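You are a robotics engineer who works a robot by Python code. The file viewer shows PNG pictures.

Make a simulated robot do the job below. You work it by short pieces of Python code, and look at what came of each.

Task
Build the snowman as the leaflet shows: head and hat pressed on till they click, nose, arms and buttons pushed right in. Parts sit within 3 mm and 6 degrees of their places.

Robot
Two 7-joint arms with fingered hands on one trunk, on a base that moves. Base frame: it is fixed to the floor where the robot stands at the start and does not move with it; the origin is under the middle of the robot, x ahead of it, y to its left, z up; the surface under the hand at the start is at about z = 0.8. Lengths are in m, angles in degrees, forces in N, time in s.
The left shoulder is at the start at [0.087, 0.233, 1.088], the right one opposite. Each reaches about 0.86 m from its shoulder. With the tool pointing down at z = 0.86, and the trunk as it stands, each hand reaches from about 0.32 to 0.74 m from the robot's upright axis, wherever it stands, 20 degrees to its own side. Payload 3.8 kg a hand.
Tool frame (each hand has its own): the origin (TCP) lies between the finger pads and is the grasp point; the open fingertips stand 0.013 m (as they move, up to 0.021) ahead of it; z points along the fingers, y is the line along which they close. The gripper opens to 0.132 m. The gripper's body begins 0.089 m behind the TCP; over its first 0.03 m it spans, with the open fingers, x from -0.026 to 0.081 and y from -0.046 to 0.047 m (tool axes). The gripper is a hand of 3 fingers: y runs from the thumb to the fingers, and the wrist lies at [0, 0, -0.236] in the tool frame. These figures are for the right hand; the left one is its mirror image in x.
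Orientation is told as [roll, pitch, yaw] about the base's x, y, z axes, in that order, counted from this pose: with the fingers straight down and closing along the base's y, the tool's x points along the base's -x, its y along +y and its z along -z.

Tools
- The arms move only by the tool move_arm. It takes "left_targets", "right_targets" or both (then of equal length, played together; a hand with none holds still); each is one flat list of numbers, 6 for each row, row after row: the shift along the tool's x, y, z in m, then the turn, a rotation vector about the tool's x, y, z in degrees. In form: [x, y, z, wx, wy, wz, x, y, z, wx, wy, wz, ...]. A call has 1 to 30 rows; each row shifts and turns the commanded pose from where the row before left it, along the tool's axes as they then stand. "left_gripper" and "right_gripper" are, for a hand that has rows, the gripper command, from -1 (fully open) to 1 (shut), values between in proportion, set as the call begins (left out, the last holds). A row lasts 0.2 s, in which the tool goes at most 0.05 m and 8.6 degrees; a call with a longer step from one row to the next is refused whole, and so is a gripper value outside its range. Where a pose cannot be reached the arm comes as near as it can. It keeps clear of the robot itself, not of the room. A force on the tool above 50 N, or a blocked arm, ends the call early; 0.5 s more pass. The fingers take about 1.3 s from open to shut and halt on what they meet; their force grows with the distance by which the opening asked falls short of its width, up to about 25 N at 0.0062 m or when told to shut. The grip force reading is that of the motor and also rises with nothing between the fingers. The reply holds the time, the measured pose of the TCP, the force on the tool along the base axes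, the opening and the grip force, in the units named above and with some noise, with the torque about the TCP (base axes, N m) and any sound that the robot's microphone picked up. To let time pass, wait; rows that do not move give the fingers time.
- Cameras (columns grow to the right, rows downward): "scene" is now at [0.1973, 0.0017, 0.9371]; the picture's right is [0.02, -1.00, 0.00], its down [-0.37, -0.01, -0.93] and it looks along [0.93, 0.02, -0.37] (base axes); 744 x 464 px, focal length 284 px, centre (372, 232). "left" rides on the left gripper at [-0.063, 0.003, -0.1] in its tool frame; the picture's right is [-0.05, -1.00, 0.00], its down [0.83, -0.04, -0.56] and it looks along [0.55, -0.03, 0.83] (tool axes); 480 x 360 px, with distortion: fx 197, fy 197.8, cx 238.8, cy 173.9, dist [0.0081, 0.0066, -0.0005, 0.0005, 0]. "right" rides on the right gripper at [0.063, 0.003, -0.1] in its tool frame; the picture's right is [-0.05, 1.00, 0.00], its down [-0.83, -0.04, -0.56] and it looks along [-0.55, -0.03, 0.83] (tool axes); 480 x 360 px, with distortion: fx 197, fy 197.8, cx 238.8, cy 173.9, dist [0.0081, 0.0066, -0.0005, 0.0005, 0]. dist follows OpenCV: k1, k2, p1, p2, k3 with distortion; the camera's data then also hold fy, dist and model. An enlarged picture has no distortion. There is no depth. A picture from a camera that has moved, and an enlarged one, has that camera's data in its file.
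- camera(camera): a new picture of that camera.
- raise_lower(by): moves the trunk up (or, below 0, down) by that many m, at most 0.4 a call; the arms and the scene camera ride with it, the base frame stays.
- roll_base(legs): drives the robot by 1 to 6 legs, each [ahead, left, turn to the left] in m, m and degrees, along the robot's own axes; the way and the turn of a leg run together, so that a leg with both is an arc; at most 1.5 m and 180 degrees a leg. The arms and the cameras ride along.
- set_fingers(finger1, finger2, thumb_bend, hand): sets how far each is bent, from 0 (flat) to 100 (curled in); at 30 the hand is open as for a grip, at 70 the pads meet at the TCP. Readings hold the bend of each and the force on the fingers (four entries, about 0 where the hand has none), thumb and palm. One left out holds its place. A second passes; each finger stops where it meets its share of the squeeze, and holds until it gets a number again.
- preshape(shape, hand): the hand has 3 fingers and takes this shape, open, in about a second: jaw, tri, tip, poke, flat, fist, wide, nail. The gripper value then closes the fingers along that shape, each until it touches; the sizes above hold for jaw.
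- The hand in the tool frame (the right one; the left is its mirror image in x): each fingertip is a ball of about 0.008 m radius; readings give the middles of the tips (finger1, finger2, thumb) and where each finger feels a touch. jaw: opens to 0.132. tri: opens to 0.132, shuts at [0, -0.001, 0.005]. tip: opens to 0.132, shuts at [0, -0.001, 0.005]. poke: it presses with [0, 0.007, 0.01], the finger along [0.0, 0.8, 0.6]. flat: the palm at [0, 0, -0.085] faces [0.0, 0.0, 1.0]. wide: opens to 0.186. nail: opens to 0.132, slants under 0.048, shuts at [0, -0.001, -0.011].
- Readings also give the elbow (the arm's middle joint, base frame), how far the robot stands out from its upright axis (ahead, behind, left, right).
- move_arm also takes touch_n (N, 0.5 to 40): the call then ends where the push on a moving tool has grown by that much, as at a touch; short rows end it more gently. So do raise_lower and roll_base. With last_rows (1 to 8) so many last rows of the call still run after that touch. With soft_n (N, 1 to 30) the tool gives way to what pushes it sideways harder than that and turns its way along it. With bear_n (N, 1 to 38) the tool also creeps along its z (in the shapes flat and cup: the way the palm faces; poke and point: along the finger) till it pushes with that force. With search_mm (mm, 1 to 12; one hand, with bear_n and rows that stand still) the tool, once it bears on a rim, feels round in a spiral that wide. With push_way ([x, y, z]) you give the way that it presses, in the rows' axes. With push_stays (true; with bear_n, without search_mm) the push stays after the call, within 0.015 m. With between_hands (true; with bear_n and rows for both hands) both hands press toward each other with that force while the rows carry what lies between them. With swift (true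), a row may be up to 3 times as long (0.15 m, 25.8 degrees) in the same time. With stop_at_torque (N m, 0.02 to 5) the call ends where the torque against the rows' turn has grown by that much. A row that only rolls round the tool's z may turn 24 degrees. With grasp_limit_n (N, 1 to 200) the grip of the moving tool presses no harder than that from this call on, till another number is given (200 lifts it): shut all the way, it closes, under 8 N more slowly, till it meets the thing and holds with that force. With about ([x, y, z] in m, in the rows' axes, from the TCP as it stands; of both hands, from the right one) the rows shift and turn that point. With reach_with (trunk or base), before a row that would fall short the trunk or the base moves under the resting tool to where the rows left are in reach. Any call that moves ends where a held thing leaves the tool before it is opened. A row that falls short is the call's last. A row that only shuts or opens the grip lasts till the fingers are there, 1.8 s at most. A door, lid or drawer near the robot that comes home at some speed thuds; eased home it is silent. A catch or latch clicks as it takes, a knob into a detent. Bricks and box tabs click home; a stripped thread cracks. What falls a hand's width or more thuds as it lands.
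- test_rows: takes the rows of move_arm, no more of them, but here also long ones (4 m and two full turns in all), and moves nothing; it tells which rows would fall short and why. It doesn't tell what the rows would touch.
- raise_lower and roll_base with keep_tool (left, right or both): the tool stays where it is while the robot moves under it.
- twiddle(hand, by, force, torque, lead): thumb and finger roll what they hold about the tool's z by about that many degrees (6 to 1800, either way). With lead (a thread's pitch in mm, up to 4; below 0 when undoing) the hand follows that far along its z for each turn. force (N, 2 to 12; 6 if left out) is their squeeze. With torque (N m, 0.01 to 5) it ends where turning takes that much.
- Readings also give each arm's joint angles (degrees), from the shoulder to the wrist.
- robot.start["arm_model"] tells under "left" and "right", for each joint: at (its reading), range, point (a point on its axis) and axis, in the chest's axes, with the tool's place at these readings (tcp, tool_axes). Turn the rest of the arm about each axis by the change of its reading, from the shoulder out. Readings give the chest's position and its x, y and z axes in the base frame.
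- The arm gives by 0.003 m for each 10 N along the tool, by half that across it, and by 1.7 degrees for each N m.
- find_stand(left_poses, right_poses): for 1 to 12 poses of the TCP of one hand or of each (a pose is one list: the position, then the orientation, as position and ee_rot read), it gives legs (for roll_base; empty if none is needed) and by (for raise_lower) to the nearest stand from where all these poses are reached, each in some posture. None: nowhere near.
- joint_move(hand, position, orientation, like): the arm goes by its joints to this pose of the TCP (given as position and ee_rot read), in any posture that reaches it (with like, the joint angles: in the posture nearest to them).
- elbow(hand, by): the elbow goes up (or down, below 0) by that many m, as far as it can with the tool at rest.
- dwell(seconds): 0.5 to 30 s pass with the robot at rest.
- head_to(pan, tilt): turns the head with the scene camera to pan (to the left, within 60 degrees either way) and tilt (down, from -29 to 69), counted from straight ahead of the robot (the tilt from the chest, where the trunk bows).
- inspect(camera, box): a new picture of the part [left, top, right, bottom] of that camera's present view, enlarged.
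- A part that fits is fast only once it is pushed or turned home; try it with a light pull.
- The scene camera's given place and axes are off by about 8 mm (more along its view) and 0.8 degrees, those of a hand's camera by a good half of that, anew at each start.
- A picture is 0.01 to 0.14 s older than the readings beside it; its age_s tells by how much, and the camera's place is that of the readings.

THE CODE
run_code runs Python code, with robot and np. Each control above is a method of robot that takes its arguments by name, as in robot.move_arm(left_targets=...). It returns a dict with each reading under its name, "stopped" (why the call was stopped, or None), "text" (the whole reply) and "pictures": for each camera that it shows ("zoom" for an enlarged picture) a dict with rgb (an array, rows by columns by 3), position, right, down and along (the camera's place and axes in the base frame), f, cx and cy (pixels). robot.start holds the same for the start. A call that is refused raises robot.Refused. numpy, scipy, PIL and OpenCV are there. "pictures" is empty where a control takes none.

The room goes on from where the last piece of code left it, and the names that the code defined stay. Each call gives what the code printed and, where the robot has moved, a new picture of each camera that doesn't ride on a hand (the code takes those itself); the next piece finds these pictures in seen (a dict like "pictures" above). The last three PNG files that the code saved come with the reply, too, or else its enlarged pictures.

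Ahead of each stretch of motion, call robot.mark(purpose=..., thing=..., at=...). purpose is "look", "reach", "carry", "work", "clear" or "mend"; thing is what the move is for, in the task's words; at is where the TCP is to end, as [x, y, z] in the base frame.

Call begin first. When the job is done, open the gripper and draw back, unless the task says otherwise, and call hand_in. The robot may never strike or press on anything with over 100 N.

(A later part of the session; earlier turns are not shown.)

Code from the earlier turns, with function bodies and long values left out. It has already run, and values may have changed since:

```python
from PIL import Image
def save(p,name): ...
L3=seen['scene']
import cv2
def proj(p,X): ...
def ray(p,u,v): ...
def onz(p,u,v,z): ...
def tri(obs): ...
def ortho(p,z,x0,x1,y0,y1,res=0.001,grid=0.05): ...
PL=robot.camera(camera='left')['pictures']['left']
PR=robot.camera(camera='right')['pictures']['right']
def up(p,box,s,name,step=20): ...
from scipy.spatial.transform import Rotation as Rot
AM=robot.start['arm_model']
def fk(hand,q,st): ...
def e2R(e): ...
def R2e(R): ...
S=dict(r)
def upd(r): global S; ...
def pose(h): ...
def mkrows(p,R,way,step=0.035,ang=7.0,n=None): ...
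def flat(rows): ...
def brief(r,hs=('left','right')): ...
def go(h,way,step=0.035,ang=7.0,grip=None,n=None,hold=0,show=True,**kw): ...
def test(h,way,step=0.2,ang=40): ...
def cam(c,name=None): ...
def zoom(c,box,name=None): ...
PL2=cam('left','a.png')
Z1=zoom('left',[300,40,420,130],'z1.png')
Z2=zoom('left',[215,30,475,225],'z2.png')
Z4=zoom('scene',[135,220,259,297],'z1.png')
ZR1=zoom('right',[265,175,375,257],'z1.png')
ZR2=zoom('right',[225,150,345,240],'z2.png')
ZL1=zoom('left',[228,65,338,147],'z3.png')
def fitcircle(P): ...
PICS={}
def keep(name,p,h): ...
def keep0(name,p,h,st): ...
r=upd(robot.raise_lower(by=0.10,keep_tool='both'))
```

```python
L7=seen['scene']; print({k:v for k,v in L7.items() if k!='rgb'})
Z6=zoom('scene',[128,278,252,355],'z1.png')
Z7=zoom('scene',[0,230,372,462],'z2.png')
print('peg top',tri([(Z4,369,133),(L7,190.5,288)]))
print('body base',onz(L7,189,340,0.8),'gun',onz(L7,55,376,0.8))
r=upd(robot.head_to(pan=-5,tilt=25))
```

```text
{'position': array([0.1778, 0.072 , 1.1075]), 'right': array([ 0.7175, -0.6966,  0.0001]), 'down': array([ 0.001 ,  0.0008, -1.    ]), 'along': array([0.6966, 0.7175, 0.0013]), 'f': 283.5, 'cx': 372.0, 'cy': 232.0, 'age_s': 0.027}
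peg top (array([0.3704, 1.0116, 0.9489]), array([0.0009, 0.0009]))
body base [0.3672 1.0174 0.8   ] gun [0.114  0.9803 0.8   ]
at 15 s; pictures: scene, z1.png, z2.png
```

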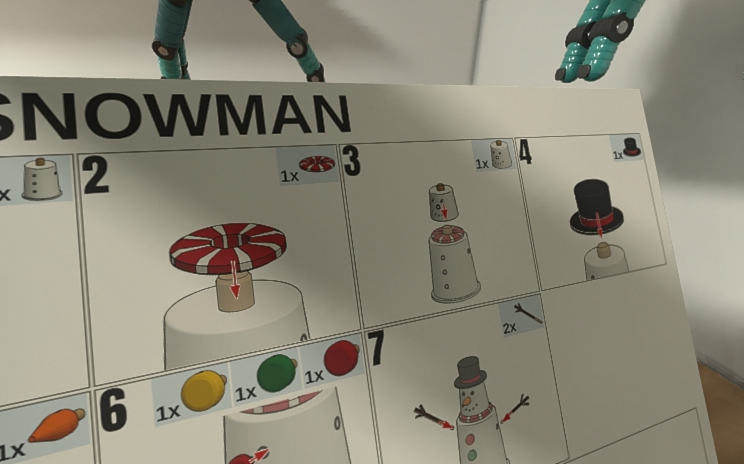

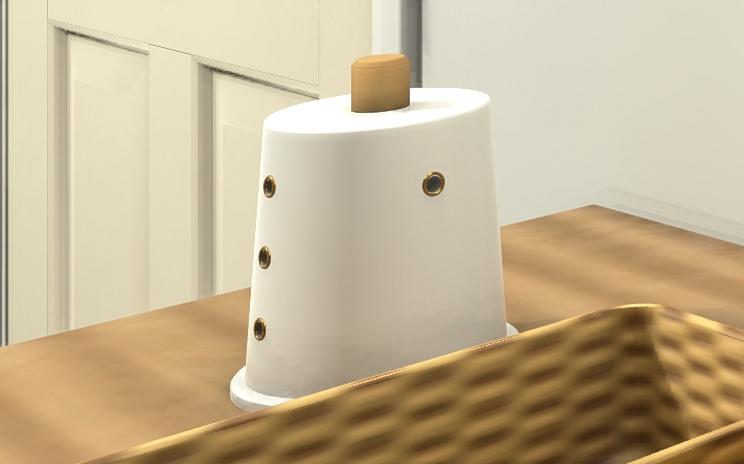

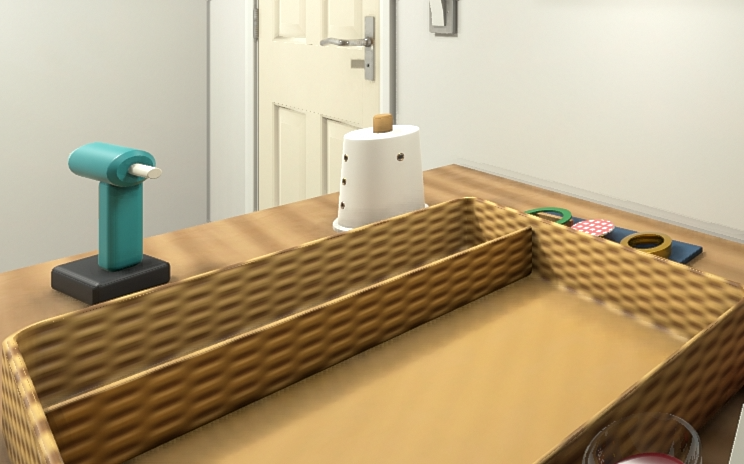

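```python
L8=seen['scene']
robot.mark(purpose='look',thing='room before the counter',at=list(S['left_position']))
r=upd(robot.head_to(pan=0,tilt=69))
for h in ['left','right']:
    p,t,T=fk(h,S[h+'_joint angles'],S); print(np.round(p,3),t,S[h+'_position'])
```

```text
[[0.009 0.174 1.174]
 [0.032 0.235 1.196]
 [0.112 0.28  1.225]
 [0.316 0.36  1.29 ]
 [0.374 0.279 1.286]
 [0.442 0.09  1.26 ]
 [0.474 0.09  1.215]] [0.5802 0.0902 1.0678] [0.5804, 0.0898, 1.0685]
[[ 0.009 -0.174  1.174]
 [ 0.03  -0.234  1.201]
 [ 0.096 -0.163  1.21 ]
 [ 0.27  -0.02   1.241]
 [ 0.341 -0.084  1.269]
 [ 0.439 -0.254  1.318]
 [ 0.439 -0.254  1.263]] [ 0.4391 -0.2535  1.0819] [0.4382, -0.2538, 1.0822]
at 17 s; pictures: scene
```

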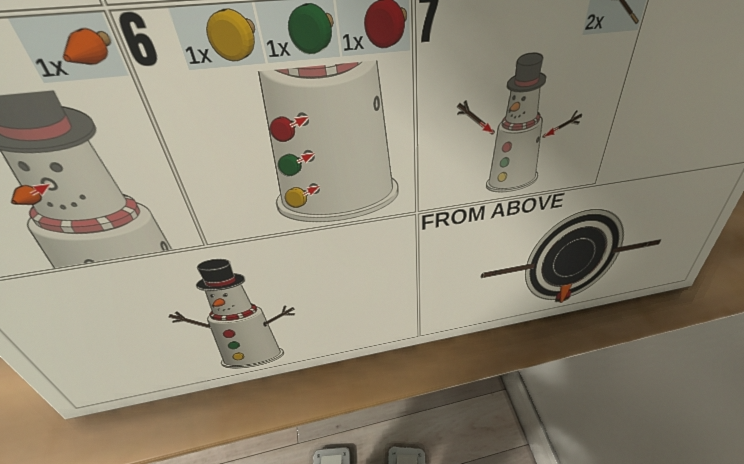

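```python
L9=seen['scene']; print(L9['position'],L9['along'])
Z8=zoom('scene',[440,190,700,320],'z1.png')
Z9=zoom('scene',[150,245,310,375],'z2.png')
for uv in [(316,449),(349,447),(391,447),(421,447)]: print('toe',onz(L9,*uv,0.02))
for uv in [(145,457),(372,404),(744,312)]: print('edge',onz(L9,*uv,0.8))
print('L3 knees',[ray(L3,*uv) for uv in [(290,447),(460,445)]],'toe',onz(L3,335,437,0.02),onz(L3,400,440,0.02))
print('L3 cabinet foot',onz(L3,240,413,0.0),onz(L3,500,355,0.0), onz(L9,503,375,0),onz(L9,530,372,0))
up(L3,[200,330,560,464],3,'a.png')
```

```text
[0.1834 0.0001 1.0113] [ 0.5402  0.0006 -0.8415]
toe [0.1011 0.156  0.02  ]
toe [0.1057 0.0643 0.02  ]
toe [ 0.1058 -0.0531  0.02  ]
toe [ 0.1059 -0.137   0.02  ]
edge [0.162  0.1333 0.8   ]
edge [0.1888 0.0001 0.8   ]
edge [ 0.2481 -0.2788  0.8   ]
L3 knees [array([-0.0879,  0.2247, -0.9705]), array([-0.0838, -0.2408, -0.967 ])] toe [0.111 0.091 0.02 ] [ 0.1048 -0.0687  0.02  ]
L3 cabinet foot [0.1609 0.345  0.    ] [ 0.3006 -0.3686  0.    ] [ 0.289  -0.4193  0.    ] [ 0.2977 -0.5084  0.    ]
at 17 s; pictures: z1.png, z2.png, a.png
```

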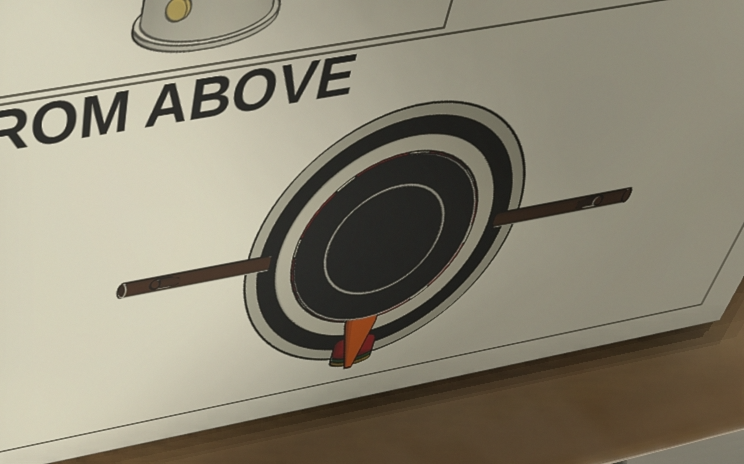

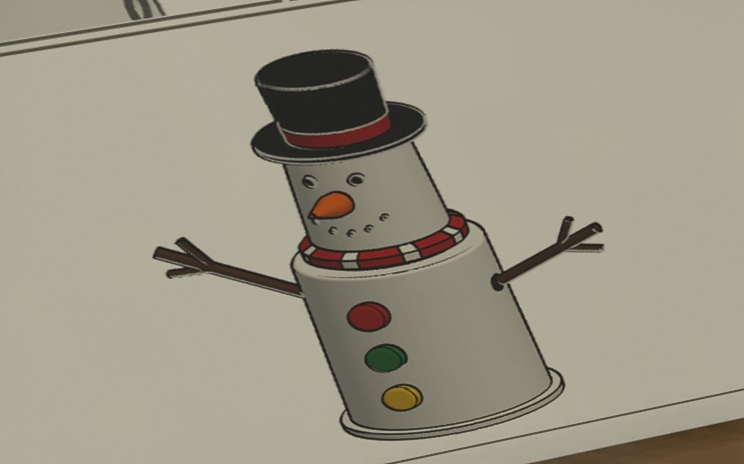

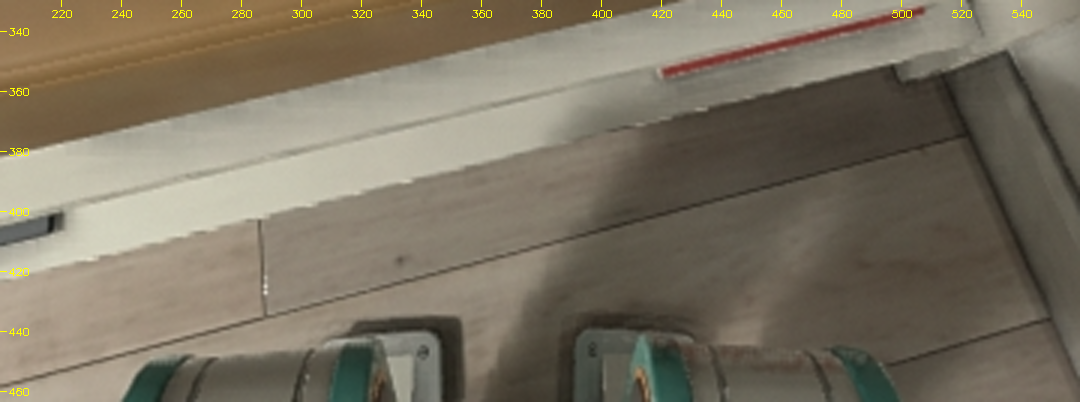

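```python
TA=np.radians(12); U=np.array([np.cos(TA),np.sin(TA),0]); V=np.array([-np.sin(TA),np.cos(TA),0]); Zv=np.array([0,0,1.])
def W(u,v,z): return u*U+v*V+z*Zv
def uvz(X): X=np.asarray(X); return np.stack([X@U,X@V,X@Zv],-1)
robot.mark(purpose='reach',thing='scarf and head',at=[0.637,0.115,1.068])
r=upd(robot.roll_base(legs=[[0.072,-0.080,10]],keep_tool='right'))
brief(r); print(r['chest position'],r['chest axes'],r['stands out'],r['robot x, y, heading'])
keep('PL3',cam('left','a.png'),'left'); keep('PR3',cam('right','b.png'),'right');
```

```text
t 19.7 stopped: None
left [0.6327, 0.1163, 1.0692] [-0.2, -35.9, 10.3] F [0.1, -0.1, -1.6] T [0.03, -0.01, -0.01] w 0.132 gf 0.1 q [108.3, 51.6, -85.7, 101.1, -109.4, 72.1, -11.4] elb [0.3212, 0.3323, 1.2952]
right [0.4384, -0.2518, 1.083] [0.0, 0.0, 0.0] F [-0.1, -0.8, 0.2] T [-0.01, 0.0, -0.01] w 0.1317 gf 0.1 q [152.8, -23.9, 131.9, 129.2, 65.8, 83.2, 34.0] elb [0.2469, -0.0207, 1.3432]
[0.0646, -0.0747, 1.1798] [[0.9742, 0.1721, -0.1457], [-0.174, 0.9847, -0.0003], [0.1434, 0.0257, 0.9893]] [0.603, 0.28, 0.427, 0.326] [0.0736, -0.0729, 9.9]
at 20 s; pictures: scene, a.png, b.png
```

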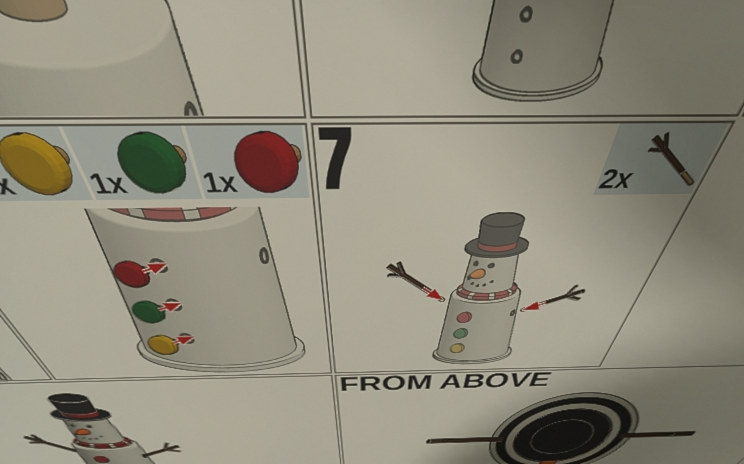

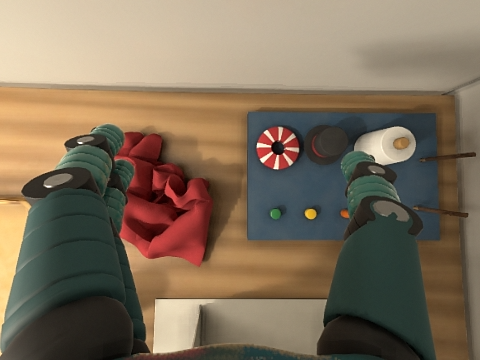

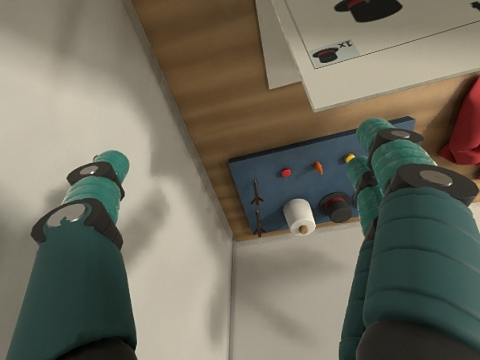

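```python
def jac(h,q,st):
    m=AM[h]; R=np.eye(3); t=np.zeros(3); pts=[];axs=[]
    for i in range(7):
        p=np.array(m['point'][i]); ax=np.array(m['axis'][i]); ax=ax/np.linalg.norm(ax)
        pts.append(R@p+t); axs.append(R@ax)
        Ri=Rot.from_rotvec(ax*np.radians(q[i]-m['at'][i])).as_matrix()
        t=R@(p-Ri@p)+t; R=R@Ri
    tcp=R@np.array(m['tcp'])+t; T=R@np.array(m['tool_axes']).T
    C=np.array(st['chest axes']).T; c=np.array(st['chest position'])
    pts=np.array([C@p+c for p in pts]); axs=np.array([C@a for a in axs]); tcp=C@tcp+c; T=C@T
    J=np.vstack([np.cross(axs,tcp-pts).T,axs.T])
    return pts,tcp,T,J
def ik(h,q,p,R,st,it=60):
    q=np.array(q,float); lo,hi=np.array(AM[h]['range']).T
    for _ in range(it):
        pts,t,T,J=jac(h,q,st)
        e=np.r_[p-t,0.25*Rot.from_matrix(R@T.T).as_rotvec()]; J=J*np.array([1,1,1,.25,.25,.25])[:,None]
        if np.linalg.norm(e)<2e-4: break
        w=np.ones(7)
        for _2 in range(3):
            Jw=J*w; dq=w*(Jw.T@np.linalg.solve(Jw@Jw.T+1e-4*np.eye(6),e))
            bad=((q<=lo+1e-6)&(dq<0))|((q>=hi-1e-6)&(dq>0))
            if not bad.any(): break
            w[bad]=0
        dq=np.degrees(dq); dq*=min(1,10/np.abs(dq).max()); q=np.clip(q+dq,lo,hi)
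    return q,np.linalg.norm(e)
def boxd(P,lo,hi):
    d=np.maximum(np.array(lo)-P,P-np.array(hi)); return np.linalg.norm(np.maximum(d,0),axis=-1)+np.minimum(d.max(-1),0)
LB=np.array([0.216,0,0.8]); LT=np.array([0.363,0,1.069]); Ld=(LT-LB)/np.linalg.norm(LT-LB); Ln=np.array([Ld[2],0,-Ld[0]]); Ll=np.linalg.norm(LT-LB)
BOX={'shelf':([0.58,0.10,1.29],[0.8,1.08,1.5]),'basket':([0.22,0.29,0.8],[0.60,0.62,0.88]),'gun':([0.25,0.87,0.8],[0.38,1.0,0.975]),'table':([0.185,-0.47,0.7],[0.8,1.15,0.8])}
def obst(P):
    Q=uvz(P); o={}
    Lq=np.stack([(Q-LB)@Ld,Q[...,1],(Q-LB)@Ln],-1)
    o['leaflet']=boxd(Lq,[0,-0.30,0],[Ll,0.14,0.006])
    o['rwall']=Q[...,1]+0.46; o['bwall']=0.79-Q[...,0]
    for k,(lo,hi) in BOX.items(): o[k]=boxd(Q,lo,hi)
    return o
def spheres(h,q,st):
    pts,t,T,J=jac(h,q,st); P=[];r_=[];nm=[]
    for a,b,rad,n_ in [(pts[1],pts[3],0.05,'upper'),(pts[3],pts[5],0.045,'fore'),(pts[5],t-T[:,2]*0.13,0.045,'wrist')]:
        for s in np.linspace(0,1,12): P.append(a+(b-a)*s); r_.append(rad); nm.append(n_)
    sx=1 if h=='right' else -1
    for loc,rad,n_ in [([0,0.022,-0.11],0.028,'palm'),([0,-0.022,-0.11],0.028,'palm'),([sx*0.063,0,-0.108],0.02,'cam')]:
        P.append(t+T@np.array(loc)); r_.append(rad); nm.append(n_)
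    return np.array(P),np.array(r_),nm
def clear(h,q,st):
    P,r_,nm=spheres(h,q,st); o=obst(P)
    return {k:(float((d-r_).min()),nm[int((d-r_).argmin())]) for k,d in o.items()}
def sim(h,way,st=None,q=None,start=None,verbose=True):
    st=st or S; q=np.array(st[h+'_joint angles'] if q is None else q,float)
    p,R=pose(h) if start is None else start
    worst={}; emax=0
    for wp in way:
        for row in mkrows(p,R,[wp],0.03,7):
            p=p+R@np.array(row[:3]); R=R@Rot.from_rotvec(np.radians(row[3:])).as_matrix()
            q,e=ik(h,q,p,R,st); emax=max(emax,e)
            for k,v in clear(h,q,st).items():
                if k not in worst or v[0]<worst[k][0]: worst[k]=v
        if verbose: print('  q',np.round(q),'err %.4f'%e,'elbow uvz',np.round(uvz(jac(h,q,st)[0][3]),3))
    if verbose: print('  clear',{k:(round(v[0],3),v[1]) for k,v in worst.items() if v[0]<0.08},'emax %.4f'%emax)
    return q,worst,emax
def TR(yaw,tilt=0,head=0):
    # yaw: hand's yaw in counter frame; tilt: fingers lean toward heading 'head' (counter frame)
    hd=np.radians(head)+TA; ax=np.array([np.sin(hd),-np.cos(hd),0])
    return Rot.from_rotvec(ax*np.radians(tilt)).as_matrix()@e2R([0,0,yaw+12])
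print(clear('left',S['left_joint angles'],S),clear('right',S['right_joint angles'],S))
sc=np.array([0.706,0.050,0.82])
for tilt in [0,10,15,20]:
    for hd in [-45,-60]:
        R=TR(hd,tilt,hd); print(tilt,hd,np.round(uvz(R[:,2]),2),np.round(uvz(R[:,1]),2))
        sim('left',[(sc+[0,0,0.09],R),(sc,R)])
```

```text
{'leaflet': (0.1709020507359531, 'upper'), 'rwall': (0.39517493654265273, 'palm'), 'bwall': (0.13950737789715198, 'cam'), 'shelf': (0.0711775560195799, 'fore'), 'basket': (0.3144013404769425, 'upper'), 'gun': (0.6367684075367841, 'upper'), 'table': (0.32893213376225056, 'wrist')} {'leaflet': (0.09912412814894675, 'palm'), 'rwall': (0.07204969537753683, 'palm'), 'bwall': (0.3699480753238727, 'wrist'), 'shelf': (0.3326716970113773, 'upper'), 'basket': (0.5383733347401437, 'upper'), 'gun': (0.9623396095073788, 'upper'), 'table': (0.3658796302522591, 'palm')}
0 -45 [ 0.  0. -1.] [0.71 0.71 0.  ]
  q [  99.    8.  -85.   18.  -80.   81. -103.] err 0.0232 elbow uvz [0.405 0.044 1.174]
  q [  91.    6.  -89.   18.  -80.   73. -103.] err 0.0341 elbow uvz [0.399 0.047 1.127]
  clear {'leaflet': (0.015, 'upper'), 'bwall': (0.036, 'cam'), 'shelf': (0.048, 'fore')} emax 0.0341
0 -60 [ 0.  0. -1.] [0.87 0.5  0.  ]
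  q [  99.    6.  -85.   15.  -80.   82. -120.] err 0.0238 elbow uvz [0.402 0.036 1.172]
  q [  91.    4.  -87.   15.  -81.   74. -120.] err 0.0351 elbow uvz [0.396 0.039 1.125]
  clear {'leaflet': (0.013, 'upper'), 'bwall': (0.049, 'cam'), 'shelf': (0.046, 'fore')} emax 0.0351
10 -45 [ 0.12 -0.12 -0.98] [0.71 0.71 0.  ]
  q [  97.   14.  -82.   29.  -82.   73. -100.] err 0.0000 elbow uvz [0.415 0.08  1.175]
  q [  90.    5.  -84.   15.  -82.   66. -107.] err 0.0060 elbow uvz [0.397 0.046 1.121]
  clear {'leaflet': (0.009, 'upper'), 'bwall': (0.038, 'cam'), 'shelf': (0.053, 'fore')} emax 0.0060
10 -60 [ 0.09 -0.15 -0.98] [0.87 0.5  0.  ]
  q [  97.   11.  -81.   21.  -79.   75. -120.] err 0.0001 elbow uvz [0.41  0.063 1.171]
  q [  89.    6.  -84.   15.  -79.   67. -124.] err 0.0106 elbow uvz [0.399 0.052 1.121]
  clear {'leaflet': (0.009, 'upper'), 'bwall': (0.048, 'cam'), 'shelf': (0.05, 'fore')} emax 0.0106
15 -45 [ 0.18 -0.18 -0.97] [0.71 0.71 0.  ]
  q [ 95.  22. -83.  44. -84.  67. -92.] err 0.0000 elbow uvz [0.421 0.124 1.179]
  q [ 88.  14. -84.  32. -85.  60. -99.] err 0.0001 elbow uvz [0.411 0.096 1.124]
  clear {'leaflet': (0.015, 'upper'), 'bwall': (0.046, 'cam'), 'shelf': (0.056, 'fore')} emax 0.0002
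15 -60 [ 0.13 -0.22 -0.97] [0.87 0.5  0.  ]
  q [  95.   20.  -81.   38.  -79.   69. -113.] err 0.0000 elbow uvz [0.42  0.115 1.174]
  q [  88.   10.  -81.   20.  -80.   63. -123.] err 0.0001 elbow uvz [0.405 0.073 1.12 ]
  clear {'leaflet': (0.009, 'upper'), 'bwall': (0.053, 'cam'), 'shelf': (0.054, 'fore')} emax 0.0001
20 -45 [ 0.24 -0.24 -0.94] [0.71 0.71 0.  ]
  q [ 94.  27. -83.  54. -86.  60. -88.] err 0.0000 elbow uvz [0.422 0.154 1.179]
  q [ 87.  20. -85.  44. -88.  53. -92.] err 0.0000 elbow uvz [0.415 0.133 1.126]
  clear {'leaflet': (0.017, 'upper'), 'bwall': (0.053, 'cam'), 'shelf': (0.06, 'fore')} emax 0.0001
20 -60 [ 0.17 -0.3  -0.94] [0.87 0.5  0.  ]
  q [  93.   25.  -81.   47.  -80.   63. -110.] err 0.0000 elbow uvz [0.422 0.148 1.172]
  q [  86.   18.  -81.   36.  -81.   57. -117.] err 0.0001 elbow uvz [0.413 0.121 1.119]
  clear {'leaflet': (0.011, 'upper'), 'bwall': (0.058, 'cam'), 'shelf': (0.056, 'fore')} emax 0.0002
at 20 s; pictures: none, as the robot has not moved
```

```python
hd0=np.array([0.737,-0.125,0.86])
def stand(u0,v0,th,st=None,dz=0):
    # chest pose for another stand (th: heading in counter frame)
    st=dict(st or S); x,y,a0=st['robot x, y, heading']
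    Rz=Rot.from_euler('z',th+12-a0,degrees=True).as_matrix(); o=W(u0,v0,0)
    f=lambda X:Rz@(np.array(X)-[x,y,0])+o
    st['chest position']=f(st['chest position']); st['chest axes']=(Rz@np.array(st['chest axes']).T).T
    st['robot x, y, heading']=[o[0],o[1],th+12]
    for h in ['left','right']:
        st[h+'_position']=f(st[h+'_position']); st[h+'_ee_rot']=R2e(Rz@e2R(st[h+'_ee_rot']))
    return st
def spose(st,h): return np.array(st[h+'_position']),e2R(st[h+'_ee_rot'])
print(uvz([0.0736,-0.0729,0]),uvz(hd0),uvz(sc))
for yaw in [-90,-45,0,45,90]:
  for tilt in [0,6]:
    R=TR(yaw,tilt,0); print('yaw',yaw,'tilt',tilt)
    sim('right',[([0.52,-0.22,1.09],e2R([0,0,0])),(hd0+[0,0,0.1],R),(hd0,R)])
print(test('right',[([0.52,-0.22,1.09],e2R([0,0,0])),(hd0+[0,0,0.1],TR(-45)),(hd0,TR(-45))]))
```

```text
[ 0.0568 -0.0866  0.    ] [ 0.6949 -0.2755  0.86  ] [ 0.701  -0.0979  0.82  ]
yaw -90 tilt 0
  q [146. -20. 132. 110.  67.  86.  47.] err 0.0000 elbow uvz [ 0.271 -0.094  1.338]
  q [108.   1. 124.  30.  75.  86. 169.] err 0.0001 elbow uvz [ 0.397 -0.249  1.211]
  q [ 95.   0. 109.  24.  90.  80. 172.] err 0.0024 elbow uvz [ 0.397 -0.265  1.145]
  clear {'leaflet': (0.031, 'upper'), 'rwall': (0.078, 'palm'), 'bwall': (0.045, 'palm')} emax 0.0024
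yaw -90 tilt 6
  q [146. -20. 132. 110.  67.  86.  47.] err 0.0000 elbow uvz [ 0.271 -0.094  1.338]
  q [113.  -6. 125.  48.  79.  78. 160.] err 0.0001 elbow uvz [ 0.382 -0.202  1.224]
  q [103.  -7. 126.  43.  80.  69. 162.] err 0.0000 elbow uvz [ 0.386 -0.216  1.168]
  clear {'leaflet': (0.052, 'upper'), 'rwall': (0.078, 'palm'), 'bwall': (0.057, 'palm')} emax 0.0001
yaw -45 tilt 0
  q [146. -20. 132. 110.  67.  86.  47.] err 0.0000 elbow uvz [ 0.271 -0.094  1.338]
  q [108.   2. 127.  30.  72.  85. 125.] err 0.0001 elbow uvz [ 0.397 -0.25   1.214]
  q [ 96.   4. 126.  16.  72.  78. 131.] err 0.0001 elbow uvz [ 0.4   -0.285  1.149]
  clear {'leaflet': (0.034, 'upper'), 'rwall': (0.078, 'palm'), 'bwall': (0.05, 'wrist')} emax 0.0001
yaw -45 tilt 6
  q [146. -20. 132. 110.  67.  86.  47.] err 0.0000 elbow uvz [ 0.271 -0.094  1.338]
  q [113.  -6. 128.  48.  76.  76. 115.] err 0.0001 elbow uvz [ 0.382 -0.203  1.228]
  q [103.  -6. 129.  43.  78.  68. 117.] err 0.0000 elbow uvz [ 0.387 -0.217  1.172]
  clear {'leaflet': (0.056, 'upper'), 'rwall': (0.078, 'palm'), 'bwall': (0.063, 'palm')} emax 0.0001
yaw 0 tilt 0
  q [146. -20. 132. 110.  67.  86.  47.] err 0.0000 elbow uvz [ 0.271 -0.094  1.338]
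  q [109.   2. 130.  30.  69.  84.  80.] err 0.0001 elbow uvz [ 0.397 -0.251  1.217]
  q [ 96.   5. 130.  17.  69.  78.  86.] err 0.0002 elbow uvz [ 0.401 -0.284  1.15 ]
  clear {'leaflet': (0.036, 'upper'), 'rwall': (0.078, 'palm'), 'bwall': (0.05, 'wrist')} emax 0.0002
yaw 0 tilt 6
  q [146. -20. 132. 110.  67.  86.  47.] err 0.0000 elbow uvz [ 0.271 -0.094  1.338]
  q [114.  -5. 131.  48.  73.  75.  70.] err 0.0001 elbow uvz [ 0.382 -0.205  1.234]
  q [104.  -5. 132.  43.  75.  67.  72.] err 0.0000 elbow uvz [ 0.388 -0.219  1.177]
  clear {'leaflet': (0.06, 'upper'), 'rwall': (0.078, 'palm'), 'bwall': (0.064, 'wrist')} emax 0.0001
yaw 45 tilt 0
  q [146. -20. 132. 110.  67.  86.  47.] err 0.0000 elbow uvz [ 0.271 -0.094  1.338]
  q [110.   3. 135.  30.  65.  83.  35.] err 0.0001 elbow uvz [ 0.397 -0.252  1.22 ]
  q [ 97.   5. 134.  17.  65.  77.  41.] err 0.0002 elbow uvz [ 0.401 -0.284  1.151]
  clear {'leaflet': (0.037, 'upper'), 'rwall': (0.078, 'palm'), 'bwall': (0.05, 'wrist')} emax 0.0002
yaw 45 tilt 6
  q [146. -20. 132. 110.  67.  86.  47.] err 0.0000 elbow uvz [ 0.271 -0.094  1.338]
  q [116.  -4. 135.  48.  70.  73.  26.] err 0.0001 elbow uvz [ 0.382 -0.208  1.24 ]
  q [105.  -4. 136.  43.  71.  65.  28.] err 0.0000 elbow uvz [ 0.389 -0.221  1.182]
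  clear {'leaflet': (0.064, 'upper'), 'rwall': (0.078, 'palm'), 'bwall': (0.063, 'palm')} emax 0.0001
yaw 90 tilt 0
  q [146. -20. 132. 110.  67.  86.  47.] err 0.0000 elbow uvz [ 0.271 -0.094  1.338]
  q [110.   4. 139.  30.  60.  82.  -9.] err 0.0000 elbow uvz [ 0.398 -0.255  1.224]
  q [ 97.   5. 139.  17.  60.  76.  -3.] err 0.0002 elbow uvz [ 0.401 -0.285  1.152]
  clear {'leaflet': (0.038, 'upper'), 'rwall': (0.078, 'palm'), 'bwall': (0.045, 'palm')} emax 0.0002
yaw 90 tilt 6
  q [146. -20. 132. 110.  67.  86.  47.] err 0.0000 elbow uvz [ 0.271 -0.094  1.338]
  q [117.  -2. 140.  48.  65.  72. -18.] err 0.0000 elbow uvz [ 0.383 -0.212  1.247]
  q [106.  -3. 141.  43.  66.  64. -16.] err 0.0000 elbow uvz [ 0.39  -0.224  1.188]
  clear {'leaflet': (0.07, 'upper'), 'rwall': (0.078, 'palm'), 'bwall': (0.057, 'palm')} emax 0.0000
every row is in reach
right fingertips at the last pose, as now bent (base frame): [[0.768, -0.058, 0.857], [0.788, -0.071, 0.857], [0.696, -0.189, 0.857]]
at 20 s; pictures: scene
```

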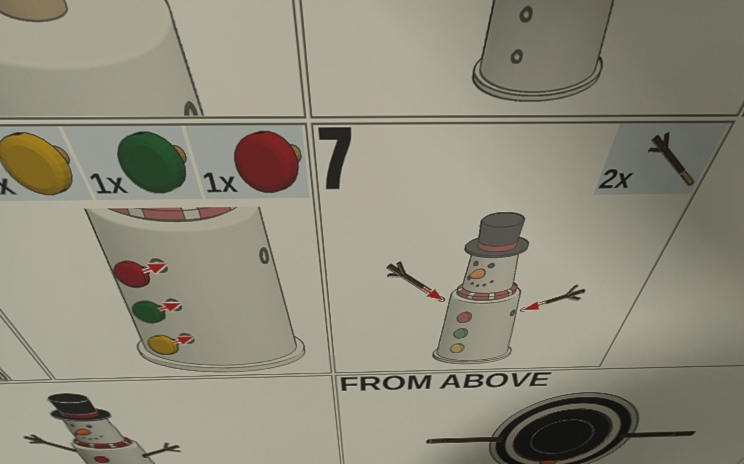

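```python
def smooth(p0,R0_,way,step=0.04,ang=8.0,rnd=0.5):
    # rounded polyline through way, eased; returns list of (p,R) samples, one per row
    Ps=[np.array(p0,float)]+[np.array(w[0],float) for w in way]; Rs=[R0_]+[w[1] for w in way]
    def lerp(a,b,s):
        return (a[0]+(b[0]-a[0])*s, a[1]@Rot.from_rotvec(Rot.from_matrix(a[1].T@b[1]).as_rotvec()*s).as_matrix())
    N=list(zip(Ps,Rs)); D=[N[0]]; cur=N[0]
    for i in range(1,len(N)):
        if i<len(N)-1:
            a=lerp(N[i],N[i-1],rnd); b=lerp(N[i],N[i+1],rnd)
            D+=[lerp(cur,a,s) for s in np.linspace(0,1,30)[1:]]
            D+=[lerp(lerp(a,N[i],s),lerp(N[i],b,s),s) for s in np.linspace(0,1,60)[1:]]; cur=b
        else: D+=[lerp(cur,N[i],s) for s in np.linspace(0,1,60)[1:]]
    c=[0]
    for a,b in zip(D[:-1],D[1:]):
        c.append(c[-1]+max(np.linalg.norm(b[0]-a[0])/step,np.degrees(Rot.from_matrix(a[1].T@b[1]).magnitude())/ang)+1e-9)
    c=np.array(c); n=max(1,int(np.ceil(c[-1]+0.9 if c[-1]>2 else c[-1])))
    w=np.ones(n)
    if c[-1]>2: w[0]=w[-1]=0.55
    ss=np.cumsum(w)/w.sum()*c[-1]; out=[]
    for s in ss:
        j=min(max(np.searchsorted(c,s),1),len(c)-1); out.append(lerp(D[j-1],D[j],min(1,(s-c[j-1])/(c[j]-c[j-1]))))
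    return out
def torows(p,R,samples):
    rows=[]
    for p1,R1 in samples:
        rows.append(list(R.T@(p1-p))+list(np.degrees(Rot.from_matrix(R.T@R1).as_rotvec()))); p,R=p1,R1
    return rows
def g(h,w): return float(np.clip(1-2*w/0.132,-1,1))
def fly(left=None,right=None,lg=None,rg=None,step=0.04,ang=8.0,rnd=0.5,hold=0,show=True,**kw):
    rows={}
    for h,way in [('left',left),('right',right)]:
        if way is not None:
            p,R=pose(h); rows[h]=torows(p,R,smooth(p,R,way,step,ang,rnd))
    n=max(len(v) for v in rows.values())+hold
    for h in rows: rows[h]+=[[0]*6]*(n-len(rows[h]))
    for i in range(0,n,30):
        a={h+'_targets':flat(rows[h][i:i+30]) for h in rows}
        if i==0:
            if lg is not None: a['left_gripper']=lg
            if rg is not None: a['right_gripper']=rg
        r=upd(robot.move_arm(**a,**kw))
        if r['stopped']: break
    if show: brief(r,tuple(rows))
    return r
Rh=TR(15,4,0)
way=[([0.56,-0.21,1.11],e2R([0,0,8])),(hd0+[-0.008,0,0.105],Rh)]
sim('right',way)
robot.mark(purpose='reach',thing='head',at=list(hd0))
r=fly(right=way,rg=g('right',0.095))
keep('PR4',cam('right','a.png'),'right'); keep('PL4',cam('left','b.png'),'left');
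```

```text
q [144. -15. 131.  99.  65.  87.  45.] err 0.0000 elbow uvz [ 0.287 -0.116  1.347]
  q [115.  -4. 133.  48.  71.  77.  56.] err 0.0001 elbow uvz [ 0.382 -0.206  1.239]
  clear {'rwall': (0.076, 'palm'), 'bwall': (0.067, 'wrist')} emax 0.0001
t 22.2 stopped: None
right [0.7284, -0.1263, 0.9674] [-1.0, -3.7, 26.8] F [0.0, -0.3, -0.6] T [0.0, 0.01, -0.02] w 0.0933 gf 0.1 q [113.4, -5.1, 127.4, 47.4, 75.5, 79.4, 55.8] elb [0.4178, -0.1215, 1.2302]
extra {"right joints allow a turn about the tool's z of": [110.0, -230.0]}
at 22 s; pictures: scene, a.png, b.png
```

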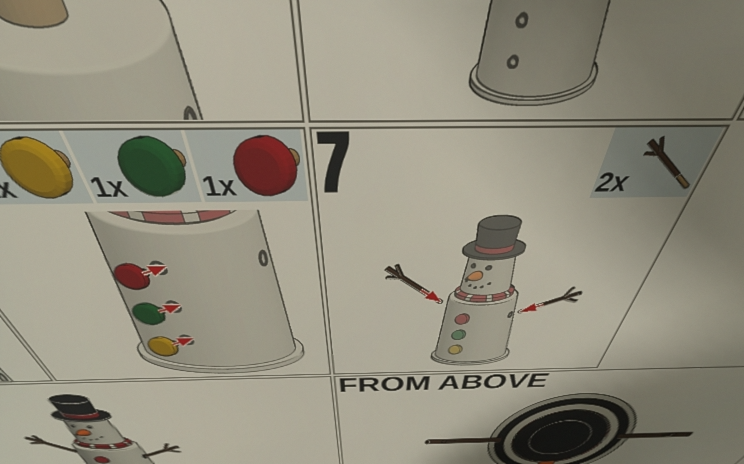

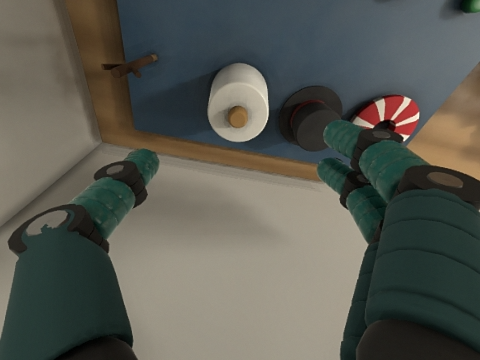

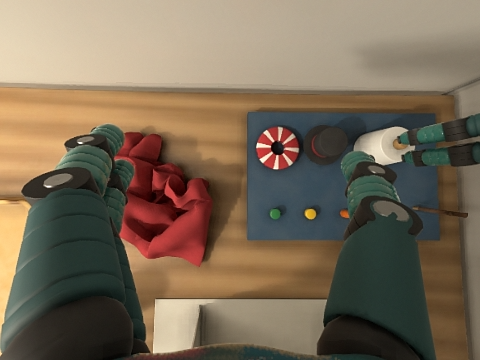

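```python
ZA=keep('ZA',zoom('right',[170,50,310,155],'z1.png'),'right')
ZB=keep('ZB',zoom('left',[340,100,460,190],'z2.png'),'left')
p=PICS['PR4']; tp,tR=pose('right'); tips=np.array(S['right_fingertips']); print(tips)
uv=proj(p,tp+tips@tR.T); print(uv)
im=cv2.resize(p['rgb'].astype(np.uint8)[100:240,90:400],None,fx=4,fy=4,interpolation=cv2.INTER_CUBIC)
for (u,v),t in zip(uv,tips):
    d=np.linalg.norm(tp+tR@t-p['position']); cv2.circle(im,(int((u-90+.5)*4),int((v-100+.5)*4)),int(4*197*0.008/d),(255,255,0),1)
Image.fromarray(im).save('a.png')
```

```text
[[ 0.0119  0.0558  0.0047]
 [-0.013   0.0559  0.0045]
 [ 0.0001 -0.0558  0.0039]]
[[339.0304 140.385 ]
 [330.2289 176.4622]
 [152.7372 166.8139]]
at 22 s; pictures: z1.png, z2.png, a.png
```

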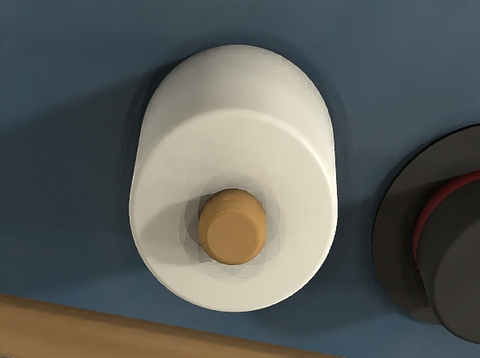

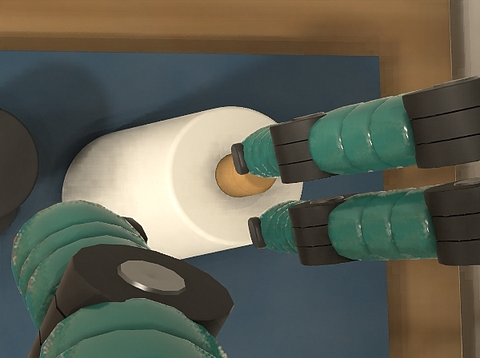

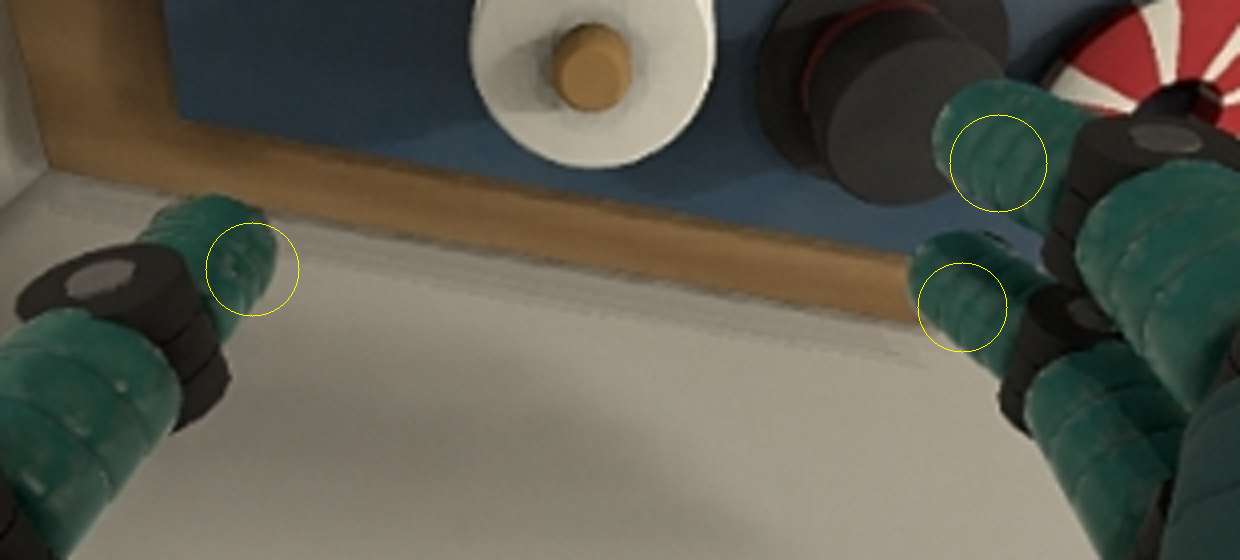

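```python
ZC=keep('ZC',zoom('left',[238,100,358,190],'z1.png'),'left')
ZD=keep('ZD',zoom('left',[238,170,358,260],'z2.png'),'left')
ZE=keep('ZE',zoom('right',[80,40,220,160],'z3.png'),'right')
```

```text
at 22 s; pictures: z1.png, z2.png, z3.png
```

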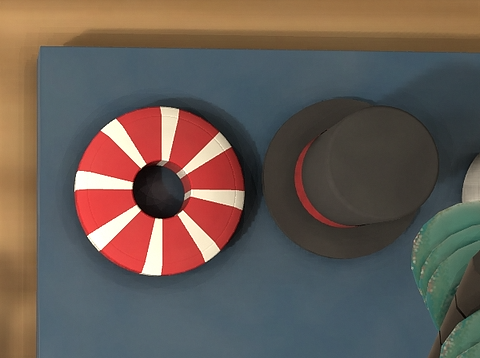

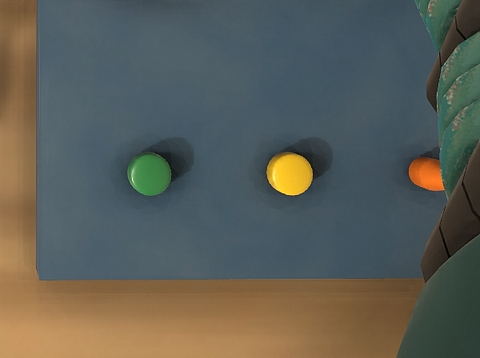

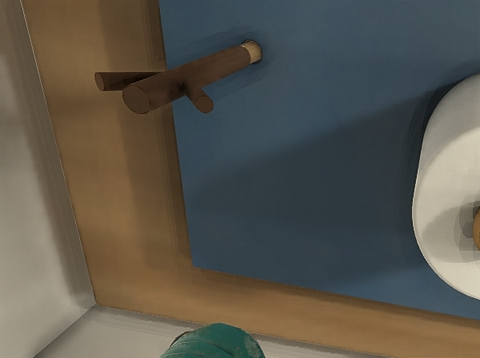

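```python
ZF=keep('ZF',zoom('right',[270,70,430,190],'z1.png'),'right')
ZG=keep('ZG',zoom('left',[380,175,480,250],'z2.png'),'left')
up(PICS['PR'],[220,105,430,245],5,'a.png',10)
```

```text
at 22 s; pictures: z1.png, z2.png, a.png
```

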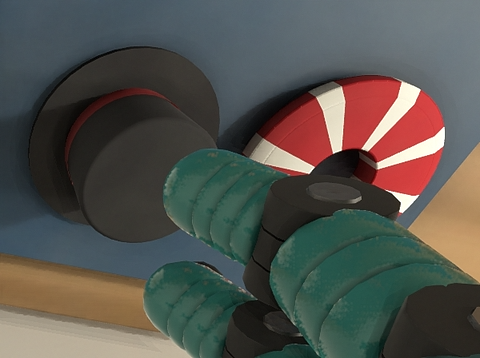

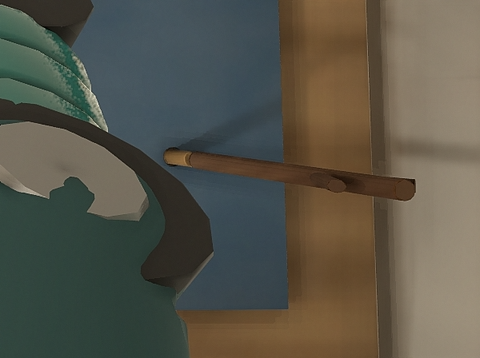

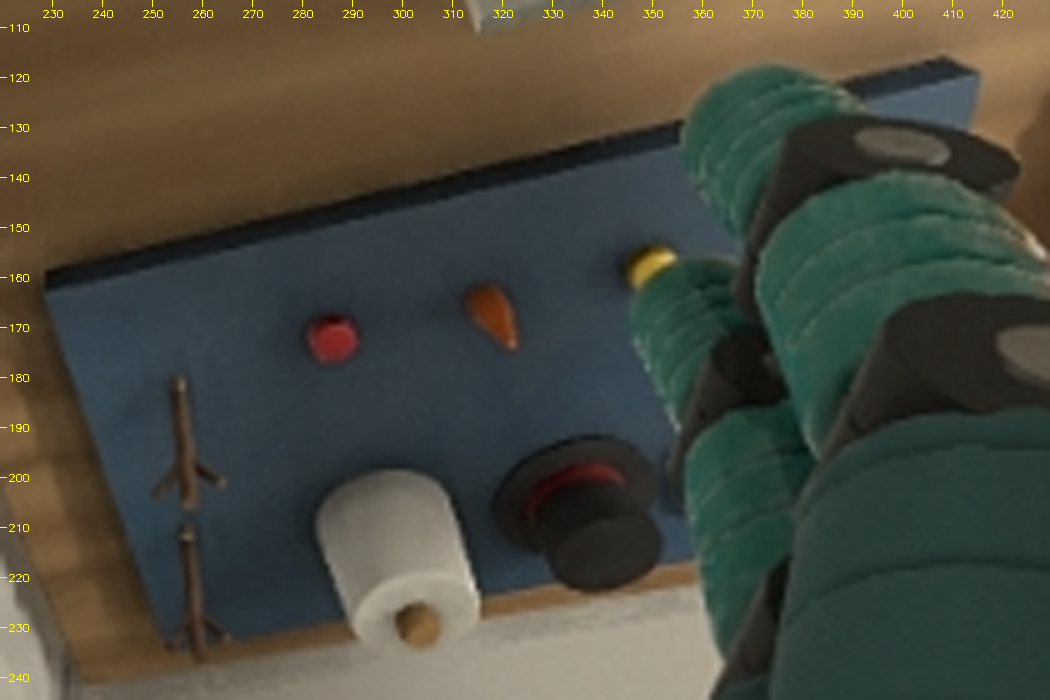

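```python
from scipy.optimize import least_squares
OBS=[ # name, pic, u, v
('cFL','PL',285.8,58.3),('cFL','Z2',59,325),('cFL','ZD',40,279.5),('cFL','PR',415.3,119.3),
('cFR','Z2',403.5,264),('cFR','ZG',288,309),('cFR','ZR2',16,53),
('cBL','Z2',21,94),('cBL','ZC',40,46),
('cBR','Z1',429,51),('cBR','ZB',380,56),('cBR','ZE',192,267),('cBR','ZR2',117,338),
('peg','ZR1',173,247),('peg','Z1',318,154),('peg','ZA',232,236),
('hat','ZR1',334,178),('hat','ZL1',365,121),('hat','ZC',383,164),
('t1tip','ZR2',132,222),('t1tip','Z2',436,199.5),('t1tip','ZG',405,190),
('t2tip','ZR2',139,344),('t2tip','Z2',430,90.5),('t2tip','ZE',136,99),
('t1b','ZR2',122,122),('t1b','Z2',350,215),('t1b','ZG',170,156),
('t2b','ZR2',129,240),('t2b','Z1',404,240),('t2b','ZE',255,51),
('green','PL',319.5,15.5),('green','Z2',102.5,269),('green','ZD',150.5,174.5),
('yellow','PL',364.5,6),('yellow','Z2',167,258),('yellow','ZD',292,174.5),
]
CAL={'left':np.zeros(6),'right':np.zeros(6),'scene':np.zeros(6)}
def cor(p,c=None,hand=None):
    hand=hand or p.get('hand','scene'); c=CAL[hand] if c is None else c
    Rc=np.array([p['right'],p['down'],p['along']],float).T
    Uu,_,Vt=np.linalg.svd(Rc); Rc=Uu@Vt
    q=dict(p); q['position']=np.array(p['position'])+Rc@c[:3]
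    R2=Rc@Rot.from_rotvec(c[3:]).as_matrix(); q['right'],q['down'],q['along']=R2.T
    return q
def bundle(OBS,fixed={},verbose=True):
    names=sorted({o[0] for o in OBS if o[0] not in fixed}); pics=sorted({o[1] for o in OBS})
    # one small pose error for each distinct camera pose
    key={n:(PICS[n]['hand'],)+tuple(np.round(PICS[n]['position'],2)) for n in pics}; ks=sorted(set(key.values()))
    X0=[tri([(cor(PICS[o[1]]),o[2],o[3]) for o in OBS if o[0]==n])[0] for n in names]
    hs=['left','right','scene']
    def res(x,out=False):
        cal=dict(zip(hs,x[:18].reshape(3,6))); e=x[18:18+6*len(ks)].reshape(-1,6); X=dict(zip(names,x[18+6*len(ks):].reshape(-1,3))); X.update(fixed)
        P={n:cor(PICS[n],cal[PICS[n]['hand']]+e[ks.index(key[n])]) for n in pics}
        r_=[]
        for n,pn,u,v in OBS:
            sig=1.2 if 'dist' not in PICS[pn] else 0.6
            r_+=list((proj(P[pn],X[n])[0]-[u,v])/sig)
        if out: return cal,X,np.array(r_).reshape(-1,2)
        for h in hs:
            s=(0.003,0.005) if h!='scene' else (0.006,0.009)
            r_+=list(cal[h][:3]/s[0])+list(cal[h][3:]/s[1])
        r_+=list((e/np.array([.0005]*3+[.0015]*3)).ravel())
        return np.array(r_)
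    x0=np.r_[np.concatenate([CAL[h] for h in hs]),np.zeros(6*len(ks)),np.ravel(X0)]
    s=least_squares(res,x0,loss='soft_l1',x_scale=0.001); cal,X,r_=res(s.x,True)
    C=np.linalg.inv(s.jac.T@s.jac); sd=np.sqrt(np.diag(C))
    if verbose:
        for i,h in enumerate(hs): print(h,np.round(cal[h][:3]*1000,1),np.round(np.degrees(cal[h][3:]),2),'sd',np.round(sd[6*i:6*i+3]*1000,1))
        for i,n in enumerate(names): print(n,X[n],'uvz',uvz(X[n]),'sd',np.round(sd[18+6*len(ks)+3*i:][:3]*1000,1))
        print('big',[(o[0],o[1],np.round(e,1)) for o,e in zip(OBS,r_) if np.abs(e).max()>2])
    return cal,X
cal,X=bundle(OBS); CAL.update(cal)
```

```text
left [ 0.4  0.6 -0.5] [-0.24  0.03  0.71] sd [2.1 2.3 1.7]
right [0.1 2.9 3.4] [-0.3  -0.2   0.31] sd [2.6 2.4 2.4]
scene [-0.  0.  0.] [-0. -0.  0.] sd [6. 6. 6.]
cBL [0.7603 0.1158 0.817 ] uvz [ 0.7678 -0.0448  0.817 ] sd [ 4.9  2.3 10.2]
cBR [ 0.8299 -0.236   0.8238] uvz [ 0.7628 -0.4034  0.8238] sd [3.8 3.5 3.5]
cFL [0.5238 0.0675 0.8198] uvz [ 0.5264 -0.0428  0.8198] sd [2.2 2.2 3.8]
cFR [ 0.5964 -0.2848  0.8224] uvz [ 0.5242 -0.4026  0.8224] sd [3.1 3.3 3.2]
green [0.5821 0.0274 0.8254] uvz [ 0.5751 -0.0942  0.8254] sd [2.3 2.6 6.3]
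hat [ 0.7259 -0.0363  0.8614] uvz [ 0.7025 -0.1865  0.8614] sd [2.8 2.4 3.1]
peg [ 0.7351 -0.1281  0.8951] uvz [ 0.6924 -0.2782  0.8951] sd [2.8 2.6 2.7]
t1b [ 0.6459 -0.2289  0.8211] uvz [ 0.5842 -0.3582  0.8211] sd [3.  3.1 3.1]
t1tip [ 0.6461 -0.2295  0.9012] uvz [ 0.5842 -0.3588  0.9012] sd [2.8 2.9 2.7]
t2b [ 0.736  -0.2248  0.8225] uvz [ 0.6732 -0.3729  0.8225] sd [3.2 3.2 3.2]
t2tip [ 0.7364 -0.2261  0.9023] uvz [ 0.6733 -0.3743  0.9023] sd [3.  3.  2.7]
yellow [ 0.5952 -0.0378  0.8245] uvz [ 0.5744 -0.1607  0.8245] sd [2.4 3.2 6.5]
big [('hat', 'ZL1', array([ 2.8, -0.2])), ('t1tip', 'Z2', array([-2.3, -0.7]))]
at 22 s; pictures: none, as the robot has not moved
```

```python
def circ3(obs,x0,fixz=None,fixc=None):
    # horizontal circle from rim pixels in several pictures
    def res(x):
        z=x[2] if fixz is None else fixz; c=x[:2] if fixc is None else np.array(fixc[:2]); r_=[]
        for p,pts in obs:
            for u,v in pts: r_.append(np.linalg.norm(onz(p,u,v,z)[:2]-c)-x[3])
        return np.array(r_)*1000
    s=least_squares(res,x0); return np.round(s.x,4),np.round(np.abs(s.fun).max(),2)
C=lambda n:cor(PICS[n])
print('head top',circ3([(C('ZA'),[(130,210),(235,110),(337,215),(235,311),(160,283),(308,282)]),(C('Z1'),[(232,165),(290,101),(365,170),(305,236)]),(C('ZR1'),[(112,235),(168,192),(223,225),(170,268)])],[0.735,-0.128,0.88,0.028]))
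print('head base',circ3([(C('ZA'),[(141,135),(170,70),(235,44),(300,72),(332,130)]),(C('Z1'),[(141,230),(160,278),(210,299)]),(C('ZR1'),[(80,155),(100,120),(145,104),(190,120)])],[0.735,-0.128,0.82,0.032]))
print('peg',circ3([(C('ZA'),[(199,232),(232,264),(267,230)])],[0.735,-0.128,0.893,0.008],fixz=0.893))
print('brim',circ3([(C('ZC'),[(264,175),(285,120),(340,97),(290,236),(345,257)]),(C('ZF'),[(29,150),(60,85),(140,46),(200,72),(219,120),(50,205)]),(C('ZR1'),[(235,140),(260,100),(320,75),(377,110)])],[0.726,-0.036,0.824,0.037]))
print('scarf',circ3([(C('ZC'),[(75,190),(165,107),(244,195),(155,275),(100,250),(220,130)]),(C('ZL1'),[(45,205),(133,113),(228,200),(140,296)]),(C('ZF'),[(446,130),(410,208)])],[0.705,0.05,0.83,0.038]))
up(PICS['ZF'],[220,60,460,230],4,'a.png')
```

```text
head top (array([ 0.7346, -0.1282,  0.8855,  0.0278]), np.float64(1.68))
head base (array([ 0.7346, -0.1282,  0.8253,  0.0326]), np.float64(0.74))
peg (array([ 0.7349, -0.1283,  0.893 ,  0.0089]), np.float64(0.0))
brim (array([ 0.7262, -0.0362,  0.8249,  0.0382]), np.float64(1.49))
scarf (array([0.7002, 0.0489, 0.8334, 0.0388]), np.float64(1.18))
at 22 s; pictures: a.png
```

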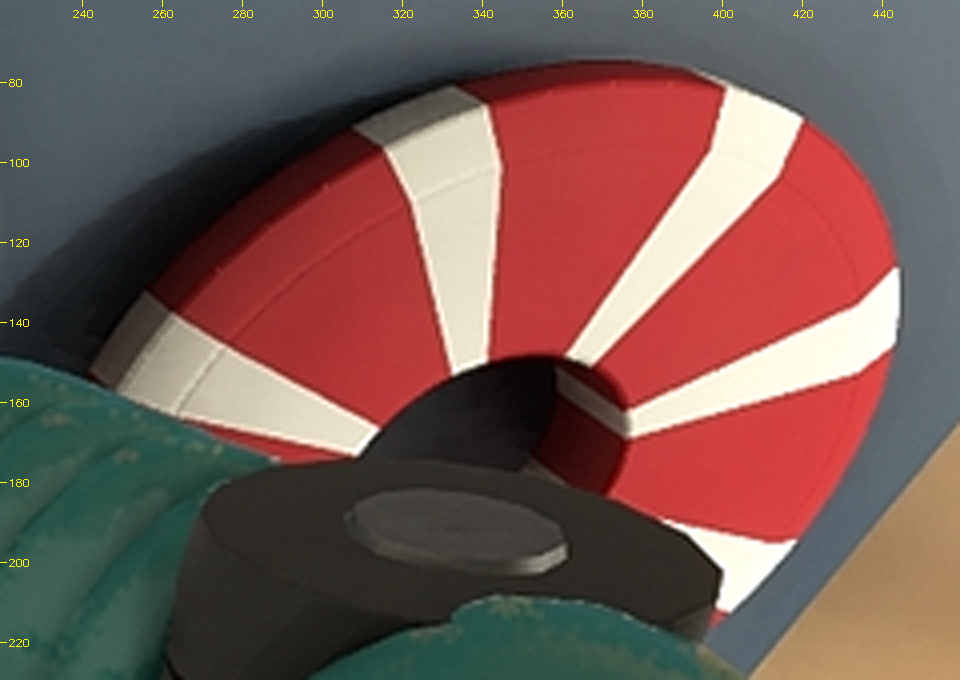

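```python
hg=np.array([0.7342,-0.1283,0.868])
sim('right',[(hg,Rh)])
r=fly(right=[(hg+[-0.001,0,0.04],Rh),(hg,Rh)],step=0.025)
keep('PR5',cam('right','a.png'),'right'); keep('PL5',cam('left','b.png'),'left');
```

```text
q [103.  -5. 128.  41.  77.  71.  58.] err 0.0000 elbow uvz [ 0.39  -0.223  1.175]
  clear {'leaflet': (0.058, 'upper'), 'bwall': (0.063, 'wrist')} emax 0.0000
t 23.6 stopped: None
right [0.7347, -0.1307, 0.8664] [-1.1, -4.1, 27.3] F [-0.1, 0.1, -0.7] T [0.04, 0.01, 0.0] w 0.0933 gf 0.1 q [102.5, -4.9, 127.1, 40.6, 77.7, 71.0, 57.9] elb [0.4256, -0.1389, 1.171]
extra {"right joints allow a turn about the tool's z of": [110.0, -230.0]}
at 24 s; pictures: scene, a.png, b.png
```

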